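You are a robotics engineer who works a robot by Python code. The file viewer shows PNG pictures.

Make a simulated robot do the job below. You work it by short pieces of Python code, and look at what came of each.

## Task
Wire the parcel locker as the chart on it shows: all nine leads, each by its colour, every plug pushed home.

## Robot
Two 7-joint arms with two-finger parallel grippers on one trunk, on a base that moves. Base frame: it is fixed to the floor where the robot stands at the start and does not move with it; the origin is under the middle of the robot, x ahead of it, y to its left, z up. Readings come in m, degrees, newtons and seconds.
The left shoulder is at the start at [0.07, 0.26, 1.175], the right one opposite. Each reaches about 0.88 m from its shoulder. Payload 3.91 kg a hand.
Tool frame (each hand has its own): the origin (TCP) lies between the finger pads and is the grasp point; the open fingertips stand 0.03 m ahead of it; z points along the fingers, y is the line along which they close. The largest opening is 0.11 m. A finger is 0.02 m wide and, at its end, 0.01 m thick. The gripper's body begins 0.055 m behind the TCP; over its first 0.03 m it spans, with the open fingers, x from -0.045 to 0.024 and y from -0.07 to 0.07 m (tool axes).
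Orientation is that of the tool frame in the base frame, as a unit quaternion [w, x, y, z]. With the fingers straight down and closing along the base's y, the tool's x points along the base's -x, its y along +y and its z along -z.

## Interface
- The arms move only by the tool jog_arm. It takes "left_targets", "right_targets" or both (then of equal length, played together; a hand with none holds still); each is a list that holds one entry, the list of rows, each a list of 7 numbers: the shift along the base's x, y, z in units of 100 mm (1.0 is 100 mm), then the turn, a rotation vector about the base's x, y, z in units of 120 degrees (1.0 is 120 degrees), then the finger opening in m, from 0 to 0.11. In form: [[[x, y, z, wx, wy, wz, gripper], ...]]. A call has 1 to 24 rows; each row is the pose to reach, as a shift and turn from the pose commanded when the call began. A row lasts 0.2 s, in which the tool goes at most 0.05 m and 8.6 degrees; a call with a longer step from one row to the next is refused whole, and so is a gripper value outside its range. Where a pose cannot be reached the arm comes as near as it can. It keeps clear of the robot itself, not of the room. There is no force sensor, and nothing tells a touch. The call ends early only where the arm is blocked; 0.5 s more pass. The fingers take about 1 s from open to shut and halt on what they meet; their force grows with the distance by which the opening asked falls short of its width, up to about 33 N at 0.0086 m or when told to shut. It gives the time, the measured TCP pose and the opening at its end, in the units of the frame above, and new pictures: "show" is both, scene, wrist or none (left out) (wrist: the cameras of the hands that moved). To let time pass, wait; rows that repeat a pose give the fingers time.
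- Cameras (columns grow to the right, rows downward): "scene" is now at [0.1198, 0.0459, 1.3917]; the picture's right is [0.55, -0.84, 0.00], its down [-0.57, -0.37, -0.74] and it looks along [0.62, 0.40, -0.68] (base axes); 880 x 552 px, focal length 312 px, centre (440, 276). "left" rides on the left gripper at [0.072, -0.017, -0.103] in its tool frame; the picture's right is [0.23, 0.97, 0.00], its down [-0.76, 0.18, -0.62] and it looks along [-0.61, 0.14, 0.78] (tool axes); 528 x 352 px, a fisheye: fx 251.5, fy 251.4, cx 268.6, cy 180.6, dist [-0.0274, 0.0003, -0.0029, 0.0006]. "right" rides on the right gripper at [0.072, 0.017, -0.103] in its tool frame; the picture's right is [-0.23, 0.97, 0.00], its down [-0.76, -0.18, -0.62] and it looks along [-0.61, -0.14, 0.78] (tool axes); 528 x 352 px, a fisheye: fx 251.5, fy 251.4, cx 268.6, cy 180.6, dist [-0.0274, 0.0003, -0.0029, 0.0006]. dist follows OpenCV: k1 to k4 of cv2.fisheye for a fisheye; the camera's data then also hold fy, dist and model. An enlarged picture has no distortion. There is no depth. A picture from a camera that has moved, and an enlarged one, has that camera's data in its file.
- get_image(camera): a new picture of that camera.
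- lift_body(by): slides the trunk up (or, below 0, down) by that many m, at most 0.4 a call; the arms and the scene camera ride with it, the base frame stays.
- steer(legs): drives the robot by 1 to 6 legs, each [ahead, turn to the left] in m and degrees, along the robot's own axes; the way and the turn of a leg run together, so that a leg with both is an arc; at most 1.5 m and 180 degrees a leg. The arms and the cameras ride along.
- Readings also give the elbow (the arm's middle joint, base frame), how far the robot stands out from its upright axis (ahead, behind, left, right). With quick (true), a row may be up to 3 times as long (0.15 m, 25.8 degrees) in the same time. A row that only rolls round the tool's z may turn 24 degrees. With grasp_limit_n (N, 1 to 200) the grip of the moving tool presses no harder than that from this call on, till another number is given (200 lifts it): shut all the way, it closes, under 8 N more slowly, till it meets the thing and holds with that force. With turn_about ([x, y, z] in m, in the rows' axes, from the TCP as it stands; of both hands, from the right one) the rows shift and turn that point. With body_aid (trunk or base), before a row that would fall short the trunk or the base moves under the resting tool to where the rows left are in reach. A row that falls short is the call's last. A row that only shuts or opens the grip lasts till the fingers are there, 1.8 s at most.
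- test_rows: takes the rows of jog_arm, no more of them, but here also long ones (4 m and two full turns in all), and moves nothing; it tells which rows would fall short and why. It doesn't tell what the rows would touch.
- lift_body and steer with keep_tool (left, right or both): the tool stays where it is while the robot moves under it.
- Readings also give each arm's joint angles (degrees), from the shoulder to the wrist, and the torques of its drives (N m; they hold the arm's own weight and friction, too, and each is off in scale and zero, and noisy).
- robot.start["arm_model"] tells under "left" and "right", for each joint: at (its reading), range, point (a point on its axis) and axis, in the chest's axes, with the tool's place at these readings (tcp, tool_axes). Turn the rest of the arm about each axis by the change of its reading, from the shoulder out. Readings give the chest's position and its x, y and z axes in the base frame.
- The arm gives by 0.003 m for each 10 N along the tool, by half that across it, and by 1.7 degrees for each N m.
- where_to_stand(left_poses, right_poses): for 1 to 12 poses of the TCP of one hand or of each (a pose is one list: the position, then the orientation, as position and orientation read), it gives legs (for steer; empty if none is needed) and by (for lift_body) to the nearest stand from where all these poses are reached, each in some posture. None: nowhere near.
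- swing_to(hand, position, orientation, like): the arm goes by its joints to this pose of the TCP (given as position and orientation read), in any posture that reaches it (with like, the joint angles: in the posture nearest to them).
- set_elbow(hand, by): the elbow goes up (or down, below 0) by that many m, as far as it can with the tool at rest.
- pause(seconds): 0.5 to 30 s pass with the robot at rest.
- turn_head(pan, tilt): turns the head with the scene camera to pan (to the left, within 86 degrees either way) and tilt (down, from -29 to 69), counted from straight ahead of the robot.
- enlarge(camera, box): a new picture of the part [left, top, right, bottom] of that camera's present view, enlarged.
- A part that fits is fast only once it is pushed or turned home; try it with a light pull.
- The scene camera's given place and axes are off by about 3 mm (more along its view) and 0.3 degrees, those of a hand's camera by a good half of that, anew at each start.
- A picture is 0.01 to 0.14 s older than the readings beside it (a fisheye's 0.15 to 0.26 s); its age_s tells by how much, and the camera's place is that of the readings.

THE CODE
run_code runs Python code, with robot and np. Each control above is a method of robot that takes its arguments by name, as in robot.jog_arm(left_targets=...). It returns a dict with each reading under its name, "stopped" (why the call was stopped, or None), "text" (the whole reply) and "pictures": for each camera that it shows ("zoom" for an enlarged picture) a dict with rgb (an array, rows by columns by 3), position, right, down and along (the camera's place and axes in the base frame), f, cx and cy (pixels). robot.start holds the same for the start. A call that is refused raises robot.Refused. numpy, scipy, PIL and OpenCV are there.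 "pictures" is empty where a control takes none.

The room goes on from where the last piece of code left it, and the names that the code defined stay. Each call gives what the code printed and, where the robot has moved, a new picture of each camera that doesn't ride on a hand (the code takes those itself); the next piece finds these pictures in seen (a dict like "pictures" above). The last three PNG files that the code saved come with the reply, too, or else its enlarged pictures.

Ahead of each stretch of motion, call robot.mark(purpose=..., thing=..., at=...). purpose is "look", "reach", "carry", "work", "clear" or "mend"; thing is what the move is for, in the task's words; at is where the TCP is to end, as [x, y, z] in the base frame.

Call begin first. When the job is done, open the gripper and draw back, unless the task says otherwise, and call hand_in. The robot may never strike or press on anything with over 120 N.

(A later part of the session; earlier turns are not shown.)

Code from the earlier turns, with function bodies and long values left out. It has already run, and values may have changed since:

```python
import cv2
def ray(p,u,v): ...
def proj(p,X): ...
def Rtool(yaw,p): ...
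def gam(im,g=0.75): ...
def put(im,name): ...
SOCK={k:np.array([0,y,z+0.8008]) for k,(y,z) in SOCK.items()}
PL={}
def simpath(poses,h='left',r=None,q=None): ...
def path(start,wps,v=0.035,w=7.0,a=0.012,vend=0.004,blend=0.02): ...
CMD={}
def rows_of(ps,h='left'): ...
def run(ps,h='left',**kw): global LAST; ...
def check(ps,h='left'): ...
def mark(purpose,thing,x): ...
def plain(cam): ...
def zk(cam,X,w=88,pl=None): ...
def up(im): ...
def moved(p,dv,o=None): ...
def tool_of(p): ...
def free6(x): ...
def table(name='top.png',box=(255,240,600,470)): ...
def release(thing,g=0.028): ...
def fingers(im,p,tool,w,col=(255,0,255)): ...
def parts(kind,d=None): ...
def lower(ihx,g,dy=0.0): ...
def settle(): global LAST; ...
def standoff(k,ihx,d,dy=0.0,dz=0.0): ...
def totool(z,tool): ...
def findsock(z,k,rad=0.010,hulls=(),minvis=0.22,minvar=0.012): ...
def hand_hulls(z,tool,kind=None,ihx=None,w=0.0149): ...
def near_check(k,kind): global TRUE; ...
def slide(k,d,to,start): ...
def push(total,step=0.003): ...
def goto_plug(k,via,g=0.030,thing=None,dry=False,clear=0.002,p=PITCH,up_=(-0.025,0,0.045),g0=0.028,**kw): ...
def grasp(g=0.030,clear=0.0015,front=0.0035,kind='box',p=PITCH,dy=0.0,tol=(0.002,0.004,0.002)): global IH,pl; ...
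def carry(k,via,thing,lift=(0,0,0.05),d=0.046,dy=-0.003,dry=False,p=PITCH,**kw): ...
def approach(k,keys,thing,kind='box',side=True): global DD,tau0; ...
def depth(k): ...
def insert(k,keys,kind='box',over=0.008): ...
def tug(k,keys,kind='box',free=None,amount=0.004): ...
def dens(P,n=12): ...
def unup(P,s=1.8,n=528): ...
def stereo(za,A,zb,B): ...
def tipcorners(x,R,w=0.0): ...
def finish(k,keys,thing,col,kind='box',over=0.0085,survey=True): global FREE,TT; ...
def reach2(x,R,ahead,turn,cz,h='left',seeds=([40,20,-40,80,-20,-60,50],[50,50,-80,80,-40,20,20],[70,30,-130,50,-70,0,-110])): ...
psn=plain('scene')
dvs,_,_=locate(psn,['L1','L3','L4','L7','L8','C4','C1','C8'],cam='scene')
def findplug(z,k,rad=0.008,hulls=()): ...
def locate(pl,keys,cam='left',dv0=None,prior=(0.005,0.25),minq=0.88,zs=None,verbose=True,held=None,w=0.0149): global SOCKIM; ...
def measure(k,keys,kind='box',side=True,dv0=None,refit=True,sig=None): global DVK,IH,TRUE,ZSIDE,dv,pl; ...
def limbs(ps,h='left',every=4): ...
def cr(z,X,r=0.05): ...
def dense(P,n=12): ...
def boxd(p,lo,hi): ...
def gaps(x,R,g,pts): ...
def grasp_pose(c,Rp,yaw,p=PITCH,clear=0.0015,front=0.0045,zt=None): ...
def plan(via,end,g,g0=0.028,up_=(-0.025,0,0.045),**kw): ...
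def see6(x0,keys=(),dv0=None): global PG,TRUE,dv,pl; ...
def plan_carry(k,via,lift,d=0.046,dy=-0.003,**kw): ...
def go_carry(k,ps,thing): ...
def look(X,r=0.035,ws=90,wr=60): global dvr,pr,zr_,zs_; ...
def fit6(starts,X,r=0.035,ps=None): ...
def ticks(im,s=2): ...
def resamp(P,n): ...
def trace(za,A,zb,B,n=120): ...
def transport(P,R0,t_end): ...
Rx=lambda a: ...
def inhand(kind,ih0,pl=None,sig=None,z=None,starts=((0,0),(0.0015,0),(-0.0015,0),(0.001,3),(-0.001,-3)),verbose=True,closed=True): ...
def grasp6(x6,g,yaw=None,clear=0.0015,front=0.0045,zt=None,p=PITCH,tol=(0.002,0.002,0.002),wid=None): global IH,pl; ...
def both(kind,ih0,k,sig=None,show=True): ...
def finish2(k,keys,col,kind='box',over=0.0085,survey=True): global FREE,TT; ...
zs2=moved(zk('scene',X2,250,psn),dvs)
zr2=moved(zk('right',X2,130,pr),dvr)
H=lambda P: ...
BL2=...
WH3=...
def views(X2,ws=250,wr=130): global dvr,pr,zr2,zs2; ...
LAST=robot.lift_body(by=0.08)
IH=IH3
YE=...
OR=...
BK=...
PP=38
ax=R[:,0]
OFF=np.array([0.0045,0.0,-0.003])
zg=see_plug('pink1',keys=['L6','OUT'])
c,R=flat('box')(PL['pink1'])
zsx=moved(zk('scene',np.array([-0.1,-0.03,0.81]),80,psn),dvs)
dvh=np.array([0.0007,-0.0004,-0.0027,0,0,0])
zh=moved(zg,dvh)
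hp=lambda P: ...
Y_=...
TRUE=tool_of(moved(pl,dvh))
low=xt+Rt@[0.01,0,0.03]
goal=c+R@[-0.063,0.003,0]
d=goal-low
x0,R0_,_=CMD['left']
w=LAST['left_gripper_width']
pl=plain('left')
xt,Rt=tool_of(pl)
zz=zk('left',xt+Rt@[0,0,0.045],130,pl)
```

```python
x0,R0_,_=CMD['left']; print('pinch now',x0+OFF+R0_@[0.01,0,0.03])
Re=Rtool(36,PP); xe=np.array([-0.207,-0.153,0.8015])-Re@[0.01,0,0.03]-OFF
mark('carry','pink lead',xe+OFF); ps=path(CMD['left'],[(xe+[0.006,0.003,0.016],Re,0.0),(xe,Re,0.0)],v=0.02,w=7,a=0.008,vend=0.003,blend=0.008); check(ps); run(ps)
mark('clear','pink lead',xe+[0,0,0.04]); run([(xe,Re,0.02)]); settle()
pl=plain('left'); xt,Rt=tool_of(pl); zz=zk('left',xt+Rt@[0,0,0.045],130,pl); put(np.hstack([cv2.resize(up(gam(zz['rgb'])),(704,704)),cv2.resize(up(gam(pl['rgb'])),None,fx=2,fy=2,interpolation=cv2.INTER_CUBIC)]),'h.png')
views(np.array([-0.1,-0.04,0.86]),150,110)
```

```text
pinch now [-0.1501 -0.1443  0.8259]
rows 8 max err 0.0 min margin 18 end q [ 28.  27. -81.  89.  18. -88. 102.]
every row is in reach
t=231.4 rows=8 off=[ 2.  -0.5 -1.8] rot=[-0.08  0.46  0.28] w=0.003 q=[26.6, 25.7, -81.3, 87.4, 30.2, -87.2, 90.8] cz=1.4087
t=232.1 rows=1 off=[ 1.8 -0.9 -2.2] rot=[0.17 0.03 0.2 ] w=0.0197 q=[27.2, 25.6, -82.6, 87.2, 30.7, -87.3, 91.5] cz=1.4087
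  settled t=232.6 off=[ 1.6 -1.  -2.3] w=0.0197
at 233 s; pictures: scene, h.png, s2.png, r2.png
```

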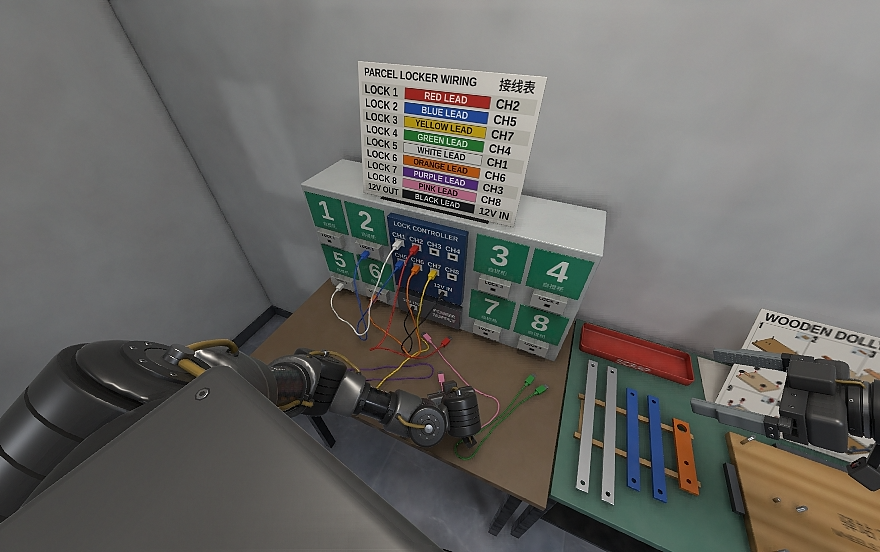

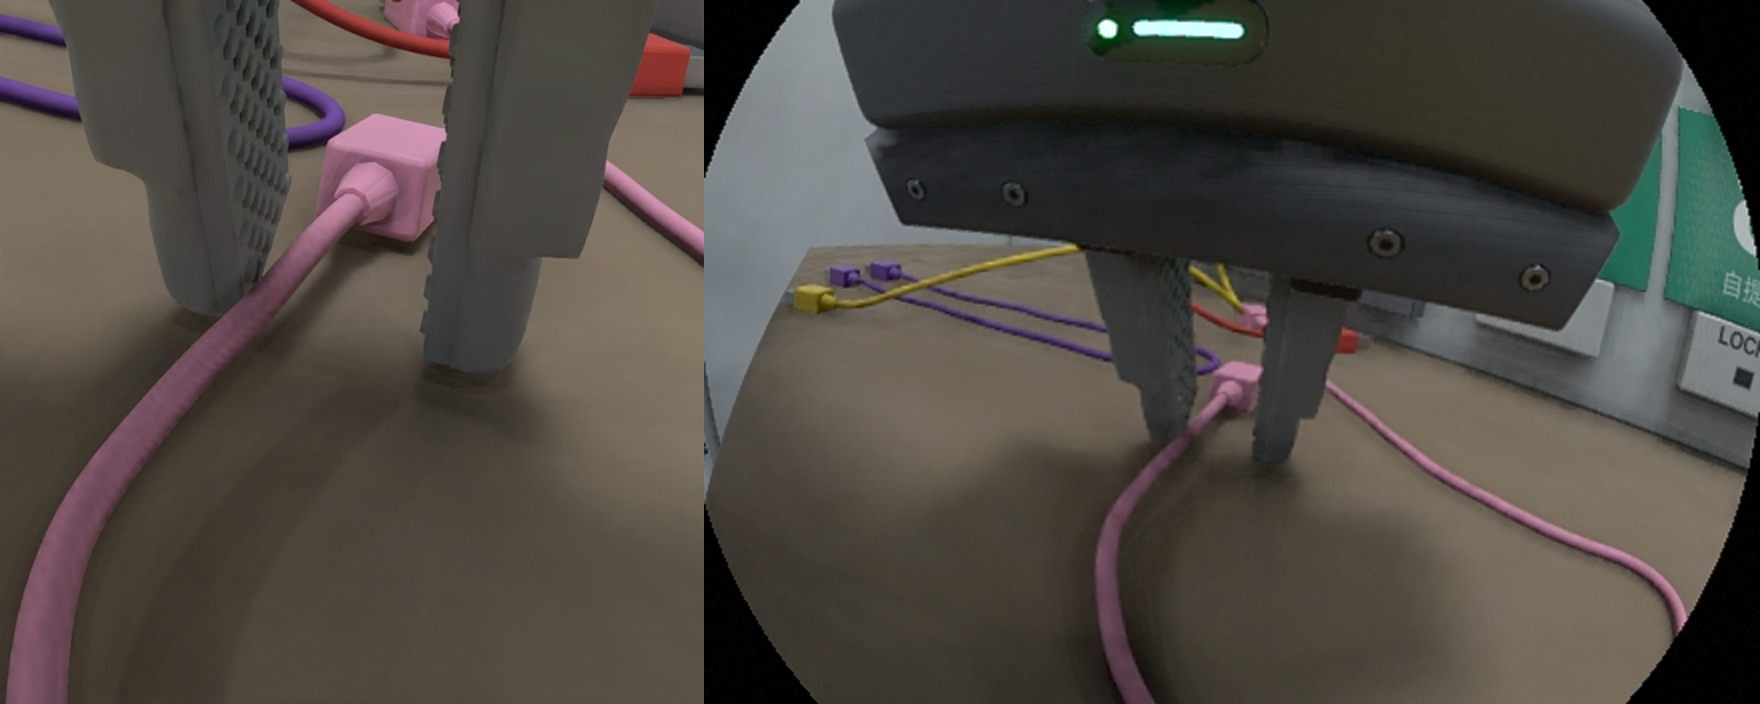

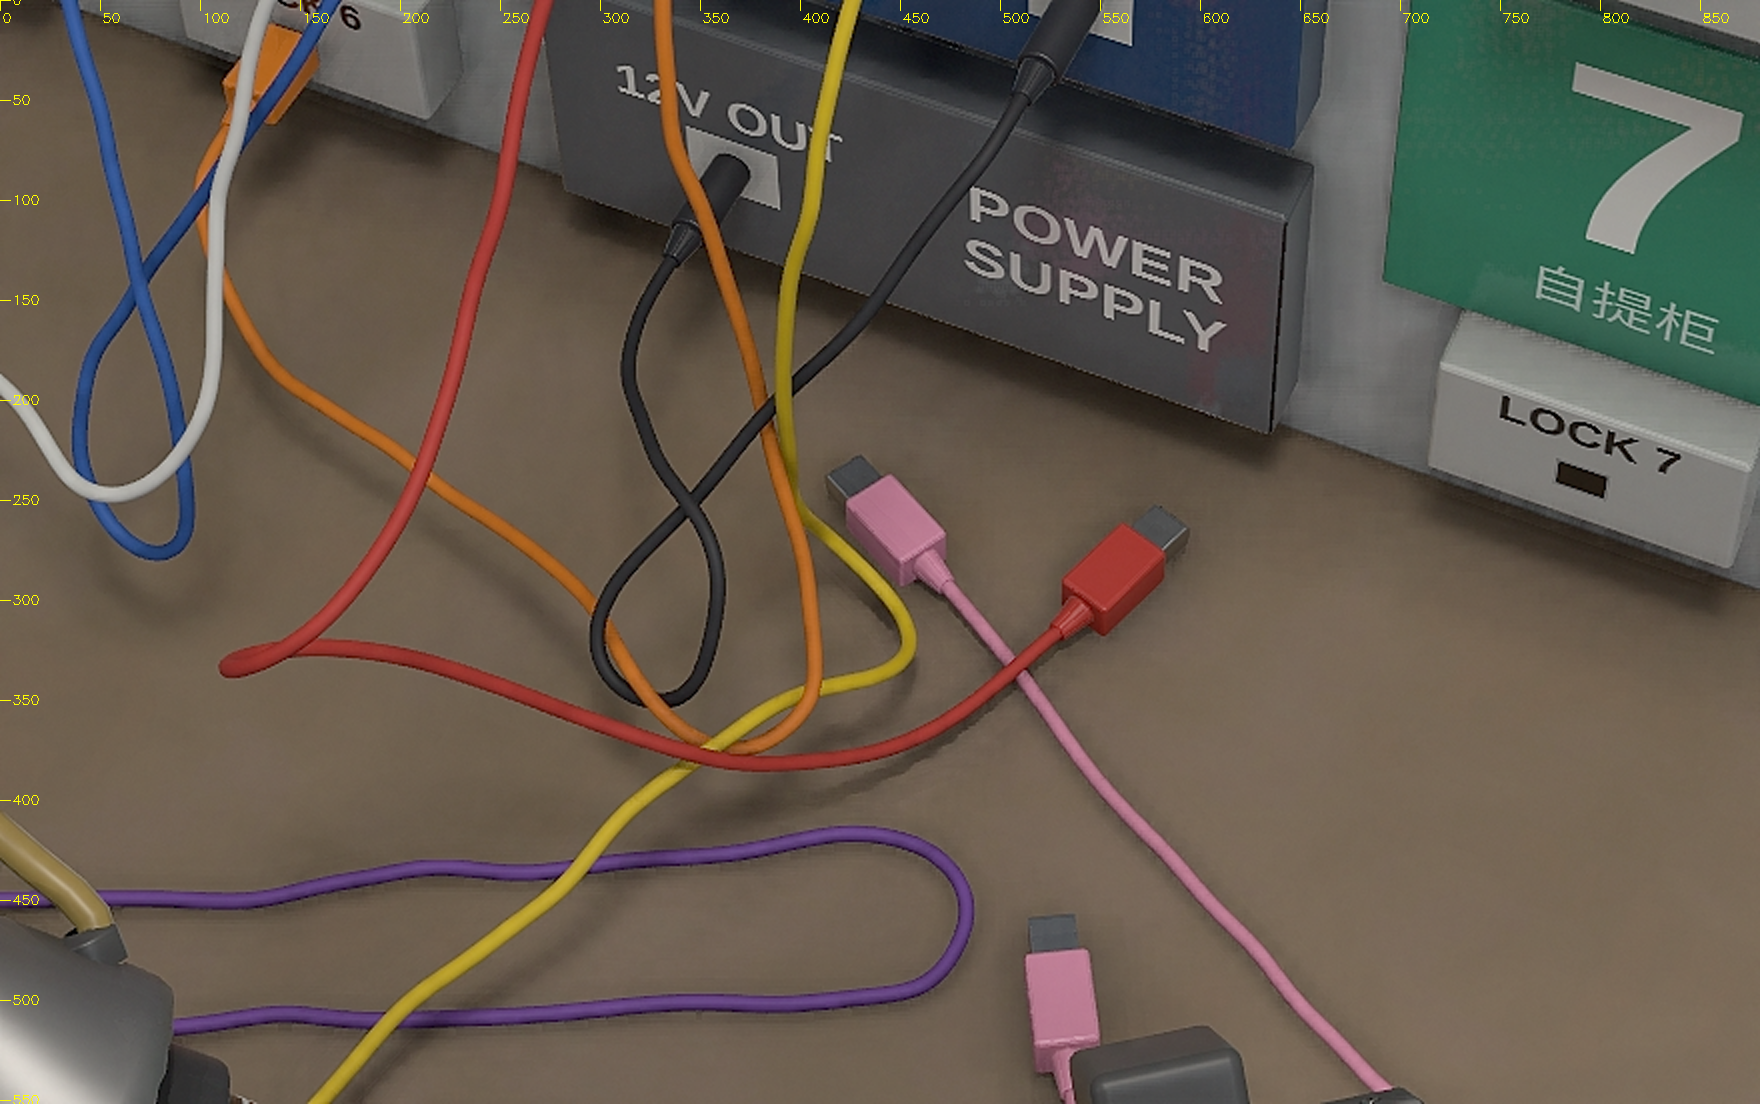

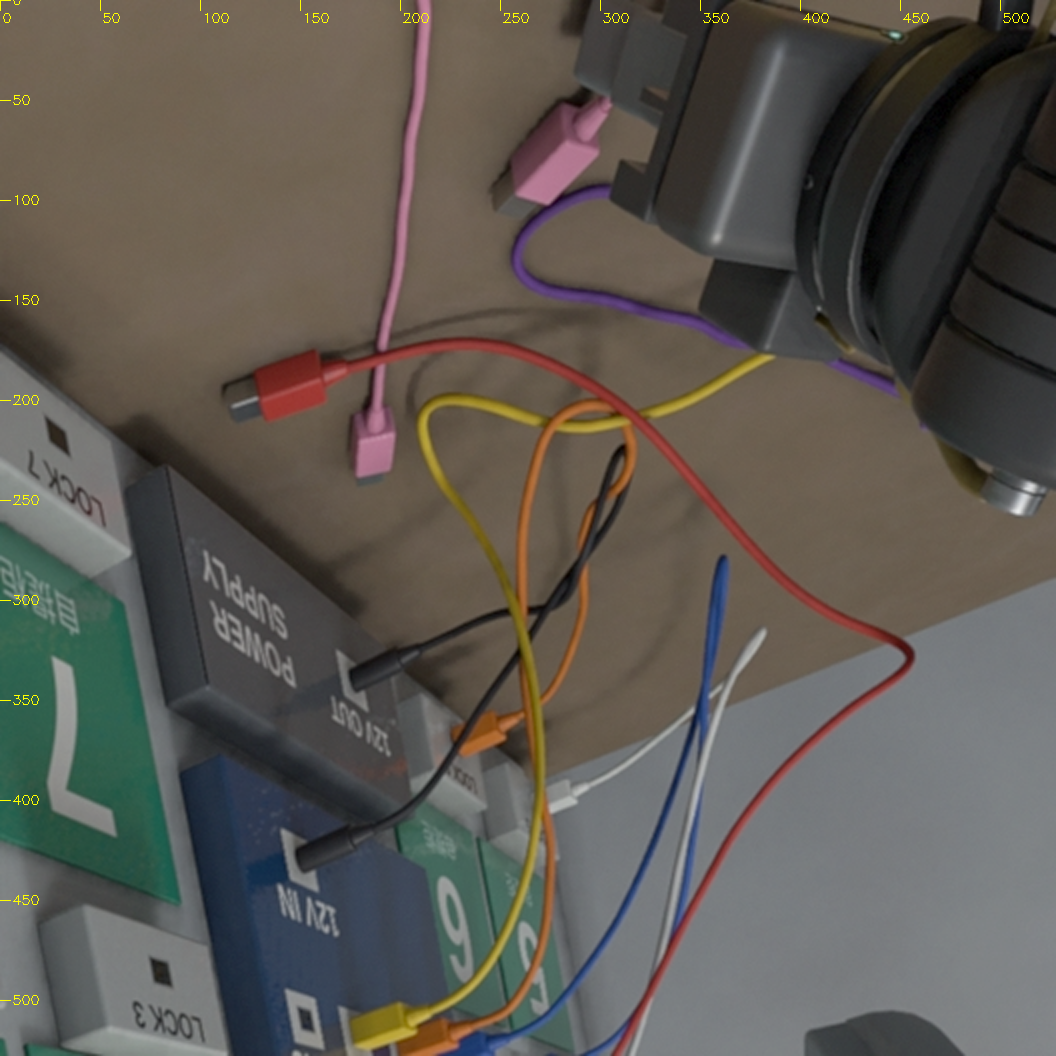

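```python
YE2=trace(zs2,H([(850,0),(822,140),(800,260),(783,340),(785,420),(795,490),(815,525),(865,568),(900,610),(907,650),(880,678),(810,692),(750,720),(690,768),(620,815),(550,895),(420,1000),(320,1100)]),
         zr2,H([(520,910),(538,820),(536,700),(518,605),(490,545),(445,485),(425,440),(428,408),(455,399),(510,415),(580,427),(650,415),(710,390),(770,358)]))
OR2=trace(zs2,H([(662,0),(675,140),(730,290),(770,440),(803,540),(816,650),(803,712),(750,748),(700,740),(650,690),(600,615),(530,547),(400,460),(280,380)]),
         zr2,H([(546,915),(547,830),(530,720),(522,600),(527,500),(545,430),(575,408),(605,407),(628,430),(627,470),(600,500),(583,535),(583,610),(560,680)]))
RD=trace(zs2,H([(542,0),(505,180),(465,340),(425,465),(375,565),(310,635),(260,663),(225,668),(260,655),(330,647),(430,662),(560,708),(700,753),(800,763),(920,735),(1000,675),(1055,632)]),
         zr2,H([(655,985),(720,860),(790,765),(860,705),(908,665),(890,640),(820,610),(740,535),(640,420),(560,365),(480,344),(410,353),(345,370)]))
print(YE2[::8].round(3)); print(OR2[::10].round(3)); print(RD[::8].round(3))
X=np.array([-0.044,-0.083,0.806]); look(X); R1=fit6([[-0.033,-0.087,0.806,-15,0,r] for r in (-15,0)],X)
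STR=np.vstack([BL2,WH3,YE[:35],YE2,OR[:25],OR2,BK,RD[:-25]])
for yw in (R1[3],R1[3]+7):
    x,Rg=grasp_pose(*free6(R1),yw); print(x.round(3),'Y',gaps(x,Rg,0.026,YE2),'O',gaps(x,Rg,0.026,OR2),'K',min(gaps(x,Rg,0.026,BK).values()),'R',gaps(x,Rg,0.026,RD))
```

```text
max epipolar miss 0.0531
max epipolar miss 0.0335
max epipolar miss 0.0018
[[-0.072 -0.025  1.023]
 [-0.086 -0.027  1.009]
 [-0.095 -0.027  0.988]
 [-0.101 -0.024  0.964]
 [-0.103 -0.02   0.939]
 [-0.105 -0.019  0.914]
 [-0.103 -0.019  0.889]
 [-0.095 -0.016  0.863]
 [-0.083 -0.013  0.836]
 [-0.079 -0.024  0.818]
 [-0.095 -0.045  0.817]
 [-0.118 -0.048  0.833]
 [-0.135 -0.037  0.843]
 [-0.157 -0.026  0.846]
 [-0.177 -0.016  0.845]
 [-0.197 -0.007  0.84 ]
 [-0.216  0.001  0.832]
 [-0.229  0.017  0.815]
 [-0.244  0.031  0.799]]
[[-0.078  0.021  1.009]
 [-0.088  0.015  0.985]
 [-0.093  0.006  0.957]
 [-0.096 -0.003  0.93 ]
 [-0.1   -0.01   0.904]
 [-0.108 -0.021  0.881]
 [-0.117 -0.031  0.86 ]
 [-0.131 -0.037  0.842]
 [-0.154 -0.026  0.84 ]
 [-0.152 -0.001  0.851]
 [-0.13   0.032  0.844]
 [-0.115  0.069  0.836]
 [-0.104  0.107  0.829]
 [-0.097  0.14   0.831]
 [-0.106  0.134  0.847]]
[[-0.122  0.024  1.049]
 [-0.136  0.023  1.032]
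 [-0.153  0.022  1.014]
 [-0.171  0.02   0.998]
 [-0.19   0.019  0.983]
 [-0.211  0.019  0.972]
 [-0.232  0.025  0.965]
 [-0.234  0.047  0.939]
 [-0.214  0.041  0.922]
 [-0.199  0.024  0.907]
 [-0.186  0.008  0.885]
 [-0.177 -0.013  0.869]
 [-0.162 -0.019  0.844]
 [-0.146 -0.032  0.825]
 [-0.126 -0.052  0.815]
 [-0.101 -0.064  0.808]
 [-0.075 -0.074  0.806]]
[ -0.0345  -0.0877   0.8043 -17.5576  -0.5633  -0.4848] 0.99
[ -0.0345  -0.0877   0.8043 -17.5655  -0.558   -0.4045] 1.0
[-0.065 -0.078  0.828] Y {'finger': 21, 'rail': 0, 'body': 2, 'cam': 22} O {'finger': 19, 'rail': 0, 'body': 4, 'cam': 32} K 8 R {'finger': 16, 'rail': 40, 'body': 12, 'cam': 20}
[-0.066 -0.08   0.828] Y {'finger': 22, 'rail': 0, 'body': 11, 'cam': 38} O {'finger': 19, 'rail': 0, 'body': 13, 'cam': 45} K 6 R {'finger': 14, 'rail': 40, 'body': 31, 'cam': 36}
at 233 s; pictures: k.png, f.png
```

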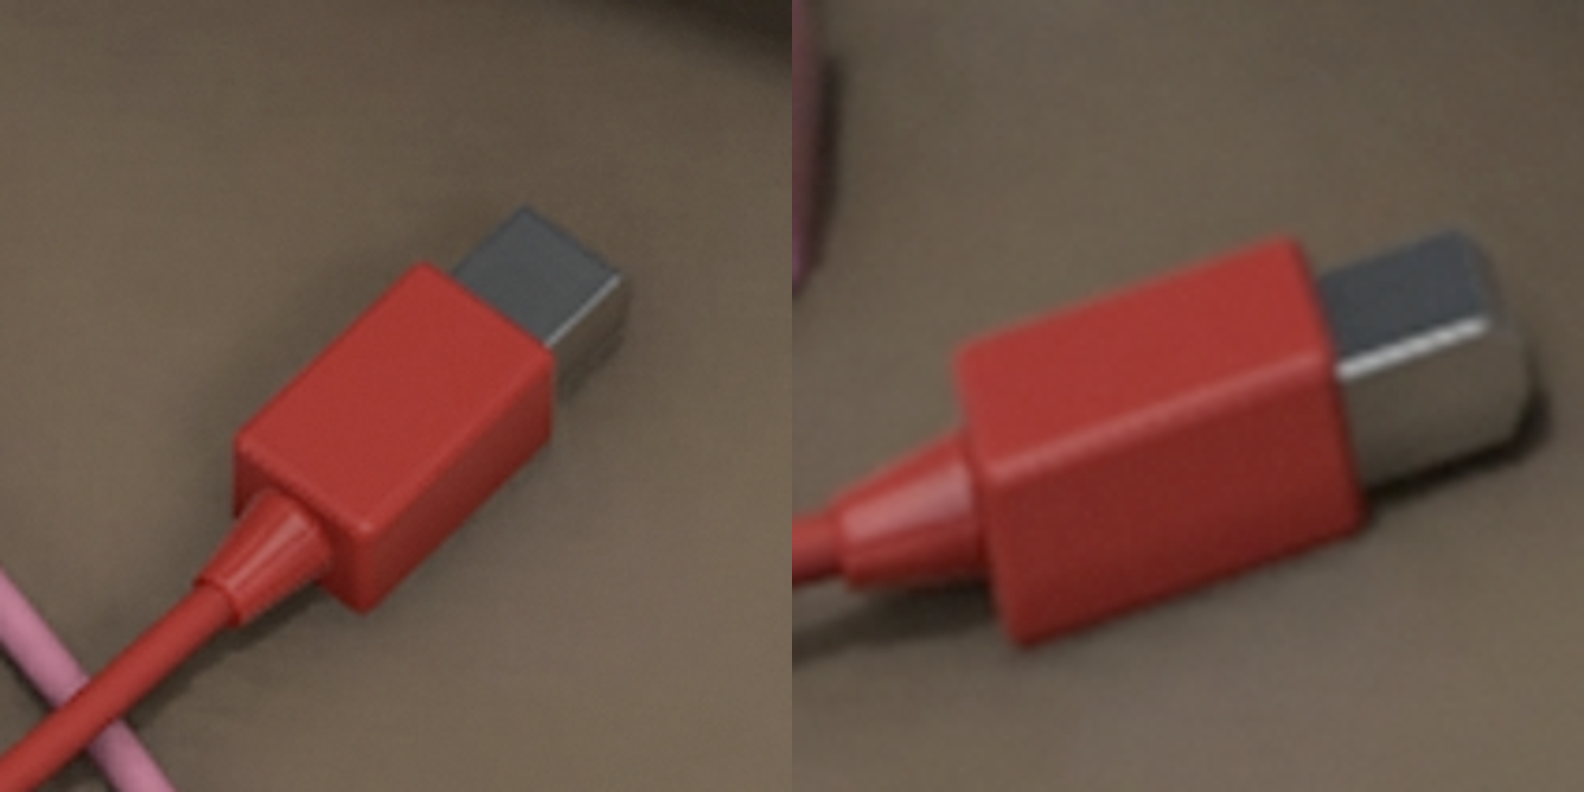

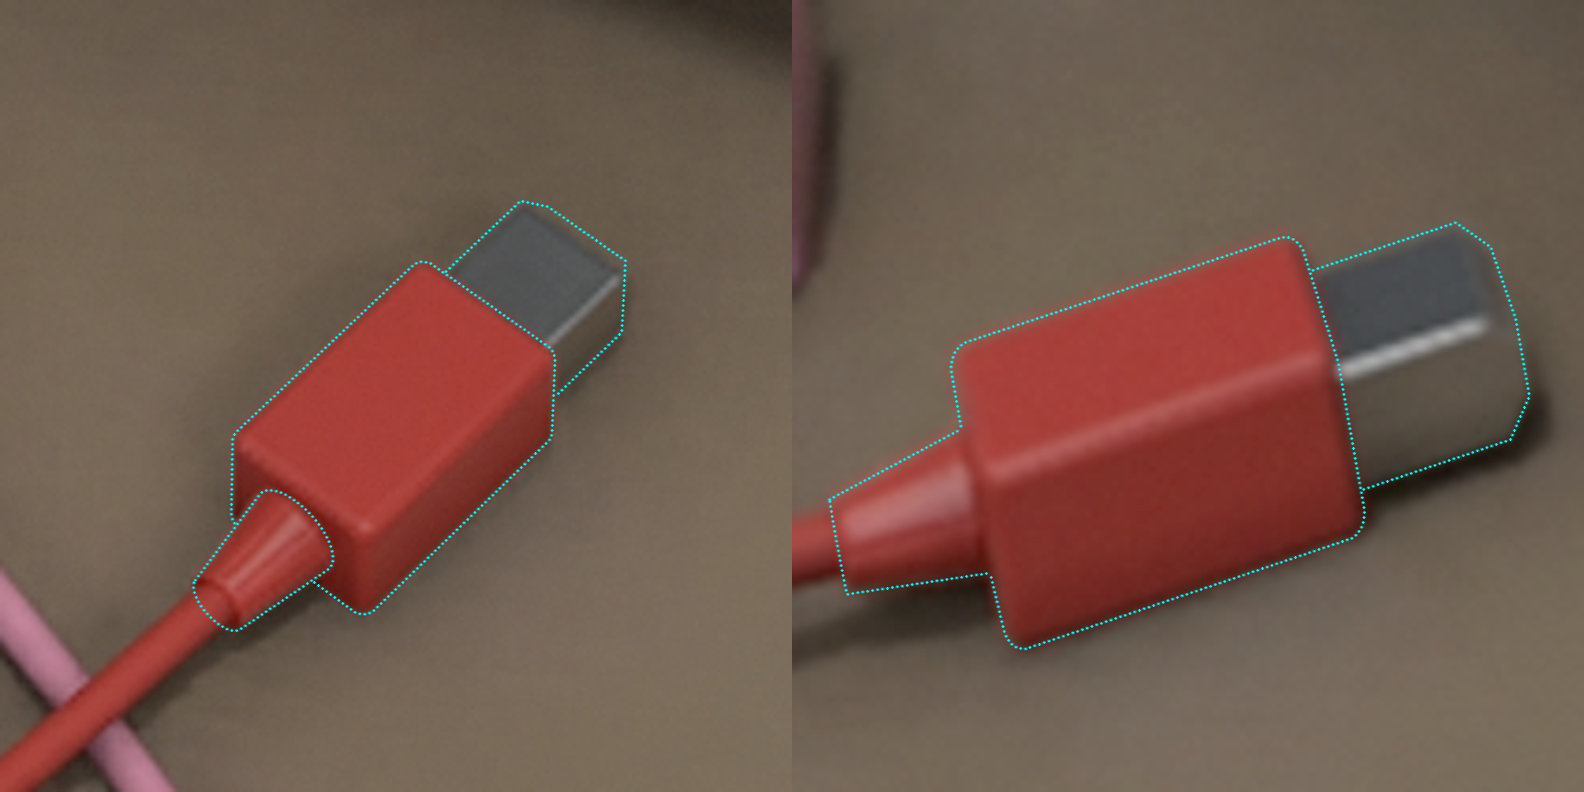

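```python
PL['red1']=R1[[0,1,3]]; xg,Rg=grasp_pose(*free6(R1),-12); xp=xg+[0,0,0.012]-Rg[:,2]*0.012-OFF
ps=plan([((-0.095,-0.125,0.872),-6,42)],(xp,Rg),0.027,g0=0.02,up_=np.array([0.004,0.0,0.035]),blend=0.02)
print([gaps(x+OFF,R_,g,STR)['rail'] for x,R_,g in ps],[gaps(x+OFF,R_,g,STR)['cam'] for x,R_,g in ps])
mark('reach','red lead',xg); run(ps); settle(); R1h=see6(R1)
```

```text
rows 12 max err 0.0001 min margin 24 end q [ 21.  37. -47.  78. -10. -35.  61.]
every row is in reach
shoulder [-0.6  -0.07  1.41] elbow end [-0.43  0.11  1.12] max x -0.4 wrist end [-0.2  -0.05  0.99] max x -0.2
[127, 133, 126, 111, 97, 74, 55, 33, 14, 0, 0, 0] [237, 240, 231, 211, 189, 163, 136, 108, 79, 56, 42, 38]
t=235.4 rows=12 off=[ 3.4 -0.8 -1. ] rot=[0.38 0.09 0.25] w=0.0264 q=[28.9, 40.4, -62.2, 77.0, -7.2, -33.9, 71.5] cz=1.4093
  settled t=235.9 off=[ 3.5 -0.6 -1. ] w=0.0264
[ -0.0352  -0.0875   0.8076 -17.7991  -0.2141  -0.2931] 1.0 sd [0.0005 0.0001 0.0002 0.2631 0.3976 0.4425] was [ -0.0345  -0.0877   0.8043 -17.5655  -0.558   -0.4045]
at 236 s; pictures: scene, g.png
```

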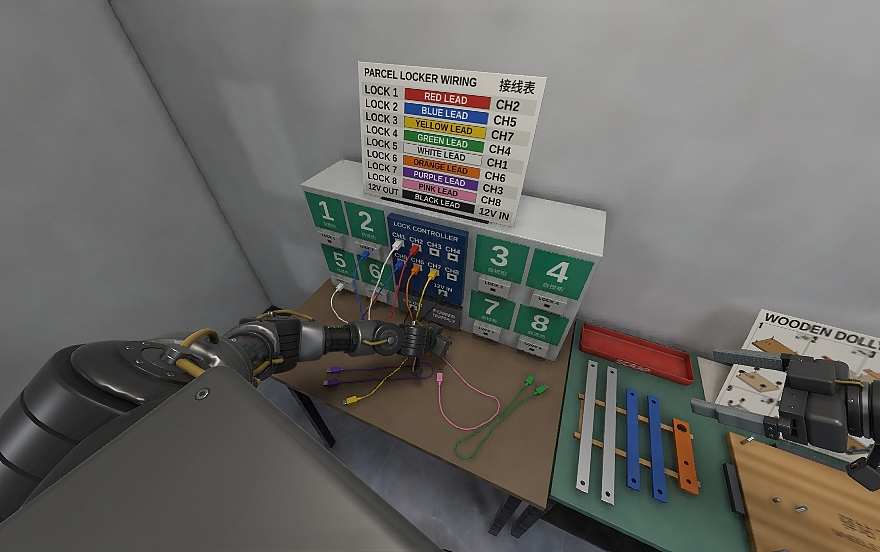

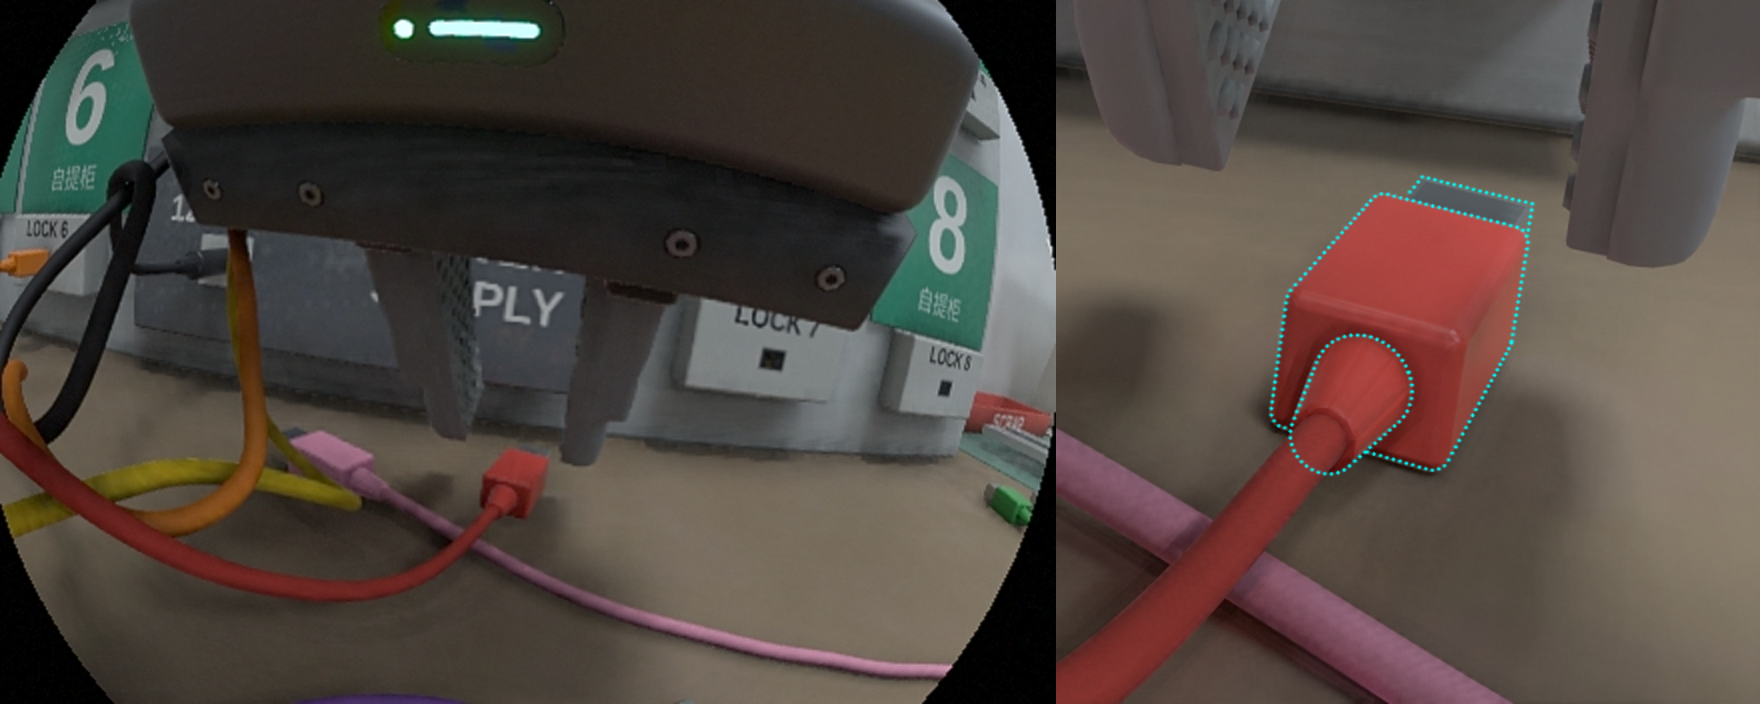

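```python
R1h[4]=0; ok=grasp6(R1h,0.027,yaw=-13,clear=0.002,zt=R1h[2]-0.0065); print(ok)
if ok:
    ps=plan_carry('L1',[((-0.20,-0.10,0.90),-22,44),((-0.30,0.03,1.0),-35,46),((-0.22,0.27,1.055),-12,44)],np.array([-0.03,-0.018,0.02]))
    S2=np.vstack([BL2,WH3,YE[:35],YE2,OR[:25],OR2,BK])
    for x,R_,g in ps: print(x,gaps(x+OFF,R_,0.015,S2),'plug',round(1000*np.linalg.norm(S2-(x+OFF+R_@(IH[0]+IH[1]@[0.013,0,0])),axis=1).min()),'C2',np.linalg.norm(x+OFF+R_@(IH[0]+IH[1]@[-0.037,0,0])-SOCK['C2']+[0.037,0,0]).round(2))
```

```text
move mm [  7.4  -2.  -20.6]
t=237.1 rows=4 off=[ 1.5 -1.2  0.1] rot=[0.34 0.15 0.22] w=0.0264 q=[29.4, 37.7, -62.9, 70.5, -6.0, -29.0, 69.4] cz=1.4093
  settled t=237.7 off=[ 1.4 -1.3  0.2] w=0.0264
  in hand: d mm [-0.08 -0.2  -0.17] ypr [-4.38 -1.1   0.09] q 0.91 sd [0.44 0.08 0.14] [0.24 0.2  0.42] others [0.96, 0.96, 0.96]
t=238.2 rows=1 off=[ 1.5 -1.2  0.2] rot=[0.44 0.12 0.26] w=0.015 q=[29.4, 37.7, -62.9, 70.5, -6.0, -29.1, 69.4] cz=1.4093
  settled t=238.9 off=[ 1.5 -1.3  0.2] w=0.015
  in hand: d mm [ 0.26 -0.1   0.69] ypr [0.18 0.3  0.29] q 0.96 sd [0.35 0.1  0.12] [0.23 0.2  0.31] others [0.84, 0.84]
True
rows 23 max err 0.0001 min margin 21 end q [ 30.  79. -46.  67. -31.   3.  83.]
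every row is in reach
shoulder [-0.6  -0.07  1.41] elbow end [-0.48  0.28  1.34] max x -0.42 wrist end [-0.21  0.33  1.21] max x -0.2
[-0.0767 -0.0837  0.8359] {'finger': 22, 'rail': 0, 'body': 13, 'cam': 40} plug 81 C2 0.33
[-0.092  -0.092   0.8458] {'finger': 28, 'rail': 4, 'body': 28, 'cam': 58} plug 77 C2 0.32
[-0.1187 -0.0981  0.8605] {'finger': 31, 'rail': 20, 'body': 50, 'cam': 76} plug 72 C2 0.32
[-0.1541 -0.0991  0.8777] {'finger': 37, 'rail': 38, 'body': 77, 'cam': 98} plug 69 C2 0.31
[-0.1888 -0.0985  0.8951] {'finger': 57, 'rail': 67, 'body': 109, 'cam': 124} plug 78 C2 0.31
[-0.2144 -0.0811  0.9144] {'finger': 61, 'rail': 90, 'body': 131, 'cam': 144} plug 85 C2 0.31
[-0.2349 -0.0546  0.9349] {'finger': 71, 'rail': 114, 'body': 153, 'cam': 166} plug 86 C2 0.3
[-0.2554 -0.028   0.9554] {'finger': 89, 'rail': 140, 'body': 176, 'cam': 193} plug 99 C2 0.29
[-0.2759 -0.0013  0.9759] {'finger': 115, 'rail': 147, 'body': 187, 'cam': 224} plug 118 C2 0.29
[-0.2938  0.0261  0.9954] {'finger': 141, 'rail': 160, 'body': 201, 'cam': 249} plug 141 C2 0.29
[-0.2899  0.0601  1.0069] {'finger': 129, 'rail': 161, 'body': 202, 'cam': 251} plug 137 C2 0.29
[-0.2778  0.0966  1.0153] {'finger': 114, 'rail': 163, 'body': 200, 'cam': 248} plug 113 C2 0.28
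[-0.2656  0.1331  1.0236] {'finger': 109, 'rail': 171, 'body': 202, 'cam': 249} plug 97 C2 0.28
[-0.2535  0.1696  1.032 ] {'finger': 108, 'rail': 174, 'body': 207, 'cam': 253} plug 95 C2 0.28
[-0.2413  0.2061  1.0404] {'finger': 111, 'rail': 181, 'body': 211, 'cam': 253} plug 91 C2 0.29
[-0.229   0.2426  1.0487] {'finger': 113, 'rail': 184, 'body': 215, 'cam': 255} plug 99 C2 0.3
[-0.2097  0.2729  1.0556] {'finger': 113, 'rail': 177, 'body': 211, 'cam': 249} plug 108 C2 0.31
[-0.1753  0.2903  1.0592] {'finger': 102, 'rail': 156, 'body': 192, 'cam': 226} plug 106 C2 0.31
[-0.1418  0.3056  1.0624] {'finger': 100, 'rail': 140, 'body': 175, 'cam': 205} plug 112 C2 0.31
[-0.1157  0.3175  1.0648] {'finger': 104, 'rail': 131, 'body': 164, 'cam': 190} plug 122 C2 0.31
[-0.0971  0.326   1.0666] {'finger': 110, 'rail': 126, 'body': 159, 'cam': 181} plug 129 C2 0.31
[-0.0861  0.331   1.0676] {'finger': 114, 'rail': 123, 'body': 156, 'cam': 175} plug 134 C2 0.32
[-0.0825  0.3326  1.0679] {'finger': 115, 'rail': 122, 'body': 155, 'cam': 174} plug 136 C2 0.32
at 239 s; pictures: scene, h.png
```

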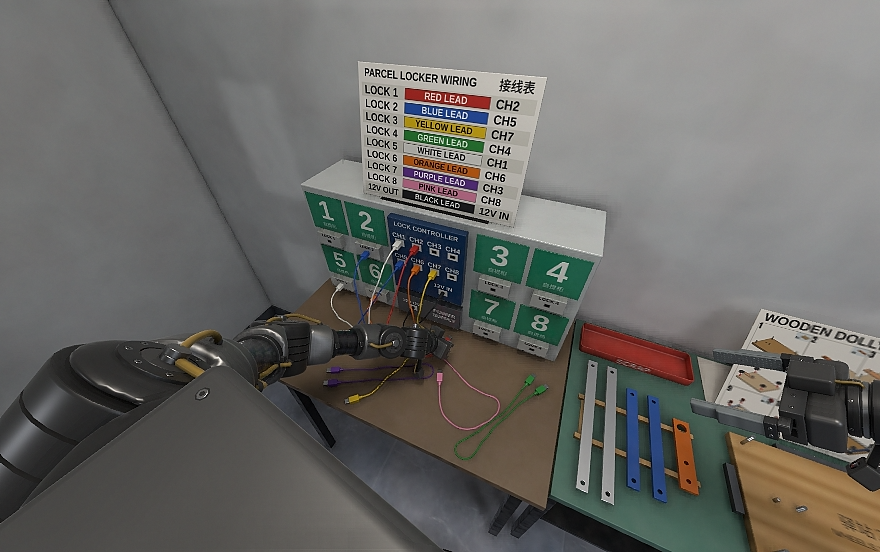

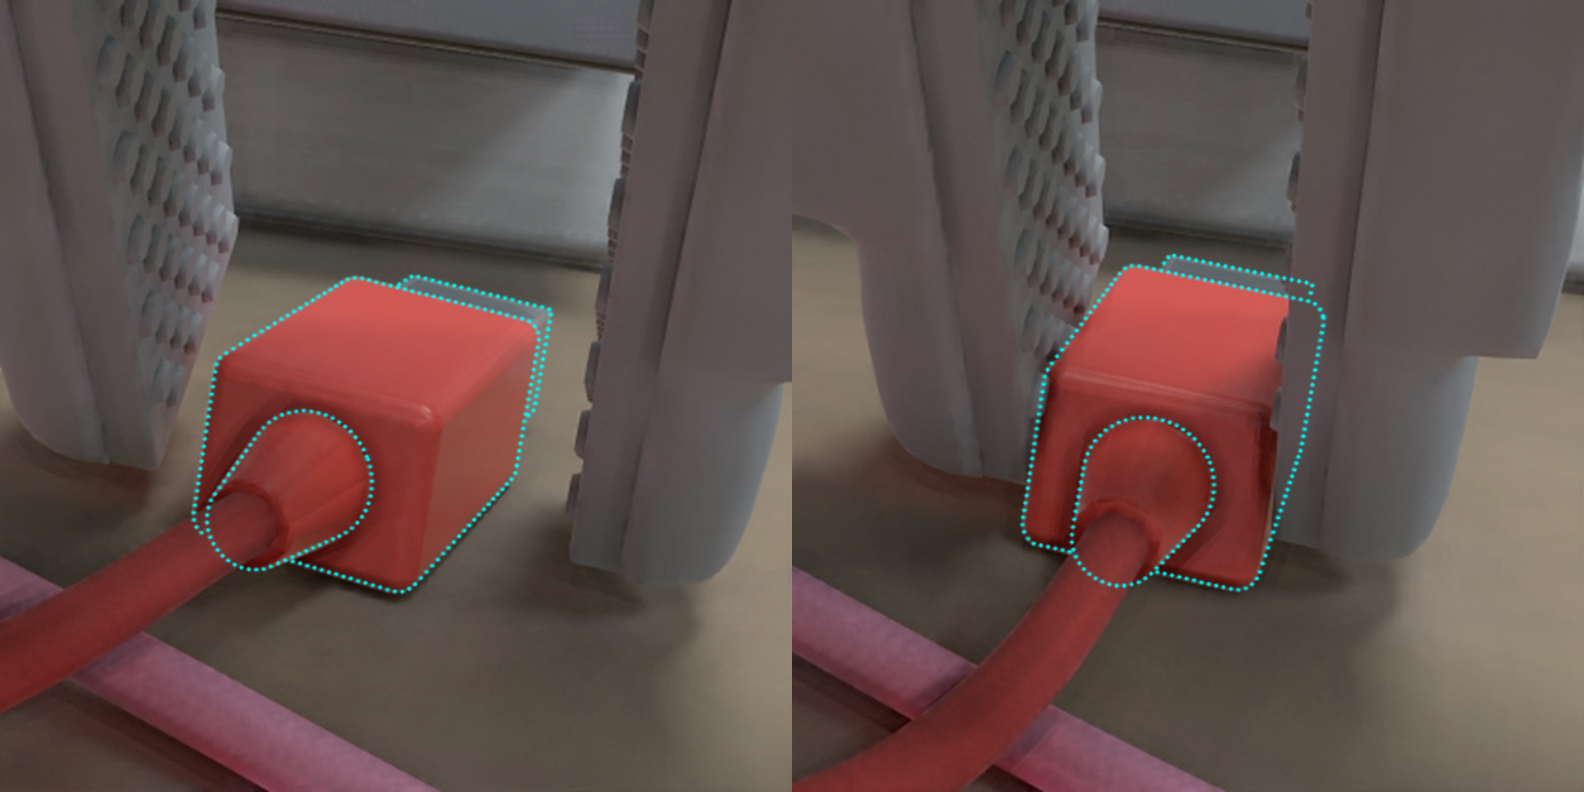

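```python
ps=plan_carry('L1',[((-0.19,-0.11,0.92),-25,46),((-0.275,0.02,1.05),-42,50),((-0.21,0.27,1.075),-15,45)],np.array([-0.03,-0.018,0.02]),v=0.042)
o=simpath([(x,R_) for x,R_,g in ps]); mm=min(m for *_,m in o); t=robot.test_rows(left_targets=[rows_of(ps[:24])])['text']; print(len(ps),mm,t)
if mm>14 and len(ps)<=24 and 'every row' in t:
    go_carry('L1',ps,'red lead'); pl=plain('left'); print({k:proj(pl,SOCK[k]).round().tolist() for k in SOCK})
    IH2=measure('L1',['L1','L2','L5','L6','C5','C1']); IH3=both('box',IH2,'L1')
```

```text
rows 23 max err 0.0001 min margin 19 end q [ 30.  79. -46.  67. -31.   3.  83.]
every row is in reach
shoulder [-0.6  -0.07  1.41] elbow end [-0.48  0.28  1.34] max x -0.42 wrist end [-0.21  0.33  1.21] max x -0.2
23 19.17680322546528 every row is in reach
t=244.0 rows=23 off=[ 1.1 -1.2 -0.3] rot=[0.45 0.2  0.25] w=0.015 q=[30.7, 79.1, -46.2, 67.8, -31.4, 1.6, 83.3] cz=1.4073
  settled t=244.5 off=[ 1.2 -1.4 -0.5] w=0.015
{'OUT': [83.0, 5.0], 'IN': [6.0, 72.0], 'C1': [16.0, 187.0], 'L1': [259.0, 160.0], 'C2': [-4.0, 179.0], 'L2': [108.0, 134.0], 'C3': [-20.0, 172.0], 'L3': [-39.0, 115.0], 'C4': [-32.0, 166.0], 'L4': [-55.0, 114.0], 'C5': [32.0, 125.0], 'L5': [286.0, 10.0], 'C6': [10.0, 122.0], 'L6': [173.0, -6.0], 'C7': [-6.0, 120.0], 'L7': [5.0, 23.0], 'C8': [-19.0, 119.0], 'L8': [-19.0, 35.0]}
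  in hand: d mm [ 0.05  0.02 -0.18] ypr [-0.03 -0.02  0.23] q 0.94 sd [0.27 0.09 0.1 ] [0.21 0.21 0.26] others [0.88]
  loc mm [ 1.82 -0.25 -1.07] deg [-0.12  0.22  0.09] sd [0.71 0.75 0.55] [0.07 0.17 0.19]
  res {'L1': [-0.0, -0.0, 0.99], 'L2': [0.47, 0.21, 1.0], 'L5': [0.0, -0.08, 0.74], 'C5': [1.17, 0.23, 1.0], 'C1': [-1.67, -0.02, 0.86]}
true-cmd [ 5.81  0.24 -4.06] [0.33 0.38 0.29]
PLUG - SOCKET mm [-44.8   -2.44  -1.45] ypr [ 0.26 -0.4   0.56] torques [11.6, 16.74, 5.82, 0.11, 1.14, 0.07, -0.06]
  starts [(0.87, -0.2), (0.87, -0.1), (0.87, -0.1)]
  both: d mm [-0.18 -0.08  0.12] [0.   0.22 0.11] sd [0.33 0.11 0.12] PLUG - SOCKET mm [-44.98  -2.53  -1.32] ypr [ 0.26 -0.18  0.67]
at 245 s; pictures: scene, a.png, m.png
```

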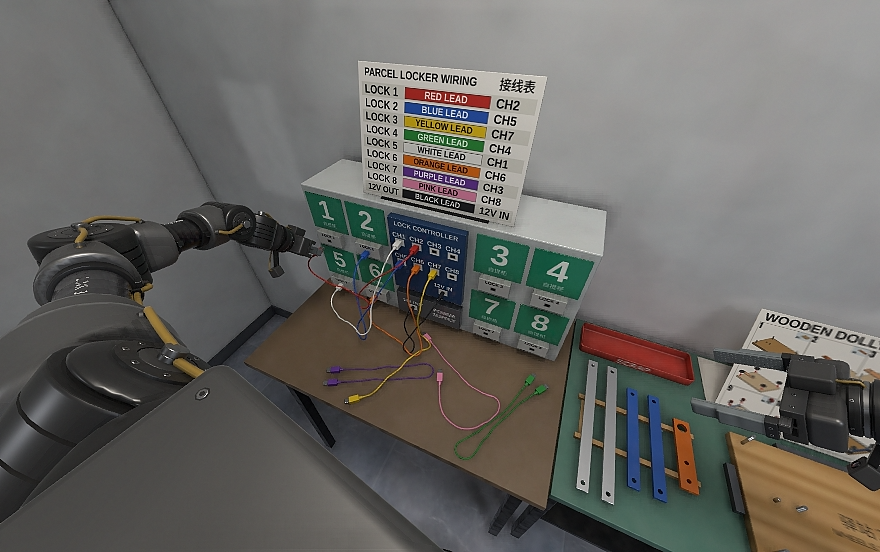

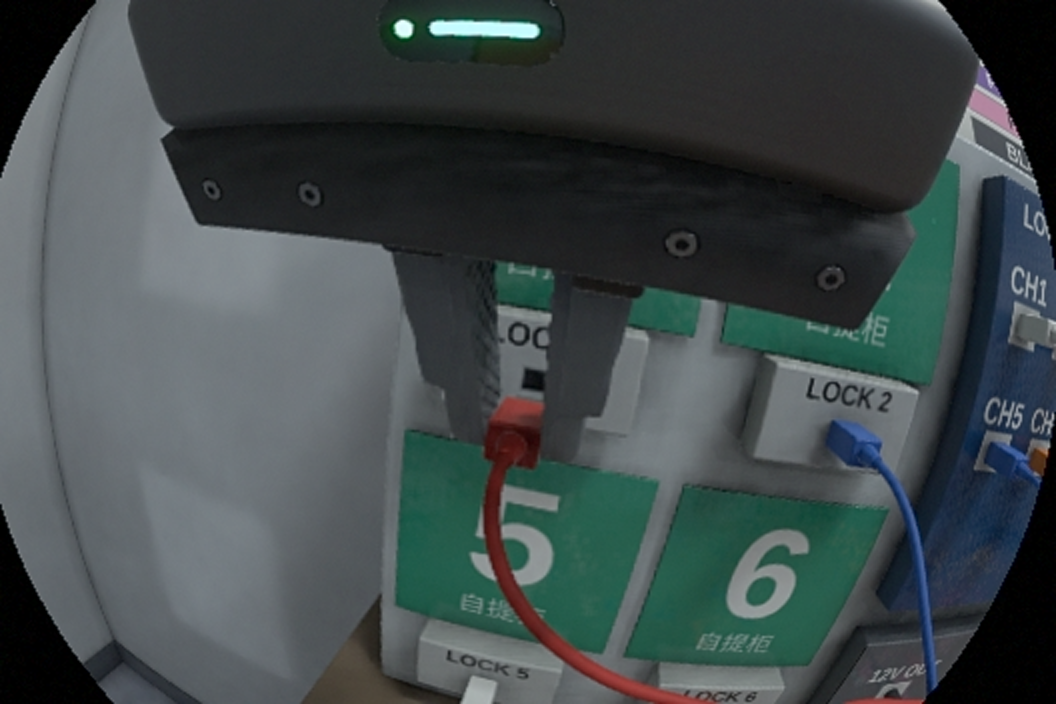

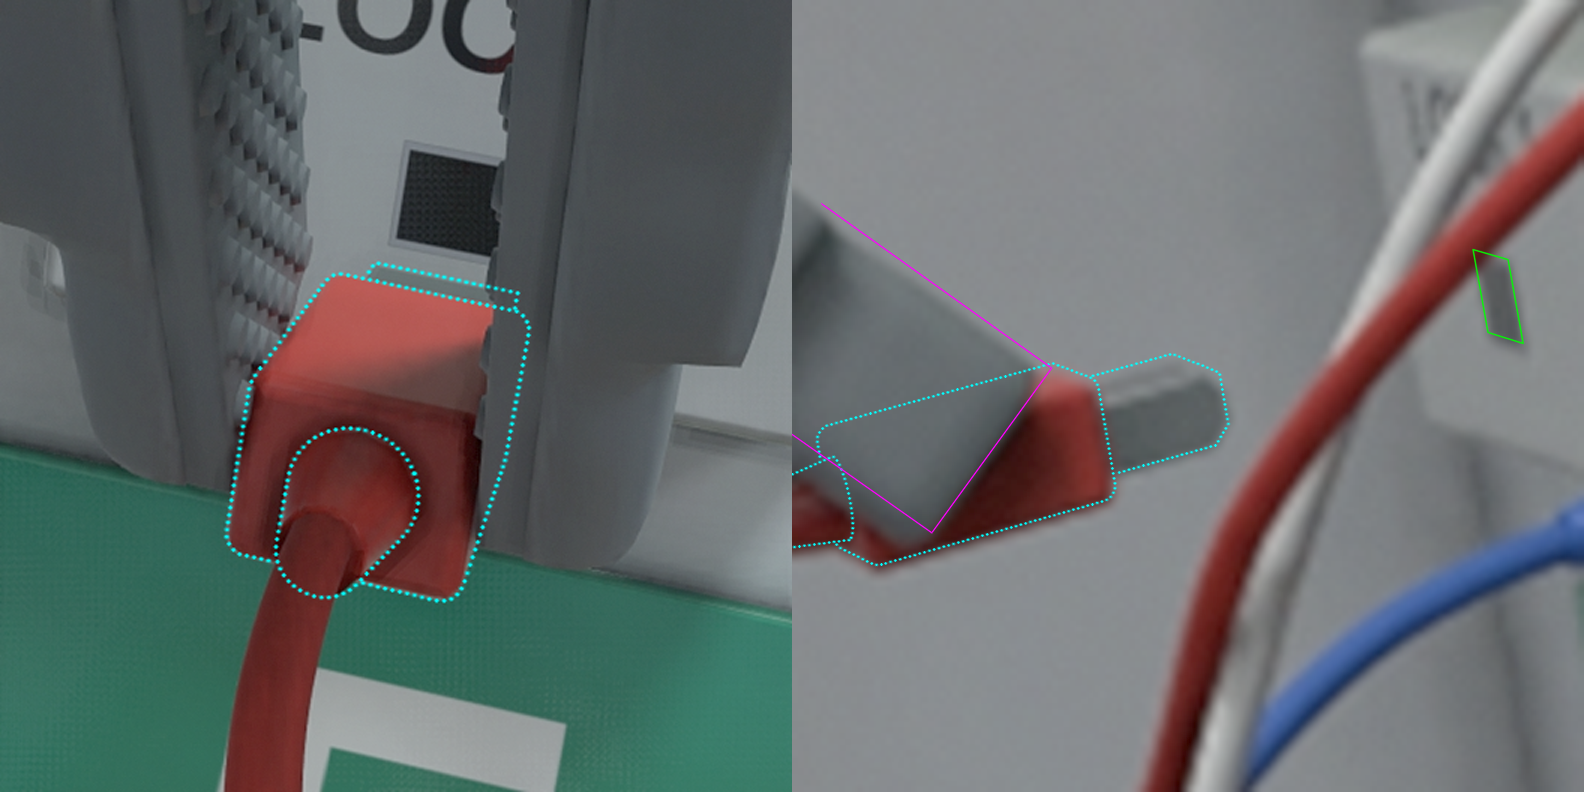

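```python
IH=IH3; KEYS=['L2','C5','L5']
approach('L1',KEYS,'red lead'); print(DD)
```

```text
t=245.9 rows=5 off=[ 1.7 -1.9  0.4] rot=[0.39 0.07 0.12] w=0.015 q=[39.0, 73.5, -46.6, 57.7, -37.4, 3.1, 76.0] cz=1.4073
  settled t=246.7 off=[ 1.8 -2.   0.6] w=0.015
  loc mm [ 1.97  0.32 -2.92] deg [0.03 0.09 0.07] sd [1.37 0.81 0.9 ] [0.18 0.23 0.2 ]
  res {'L2': [0.0, 0.02, 0.98], 'C5': [-0.12, -0.1, 0.89]}
true-cmd [ 4.6   0.48 -3.54] [ 0.38  0.19 -0.04]
PLUG - SOCKET mm [-17.14   0.08   0.62] ypr [-0.33  0.19  0.04] torques [13.64, 15.07, 5.52, 0.88, 1.08, 0.11, -0.06]
  socket seen at [ 0.    0.16 -0.08] match 0.97
[ 0.      0.0002 -0.0001]
at 247 s; pictures: scene, m.png, n.png
```

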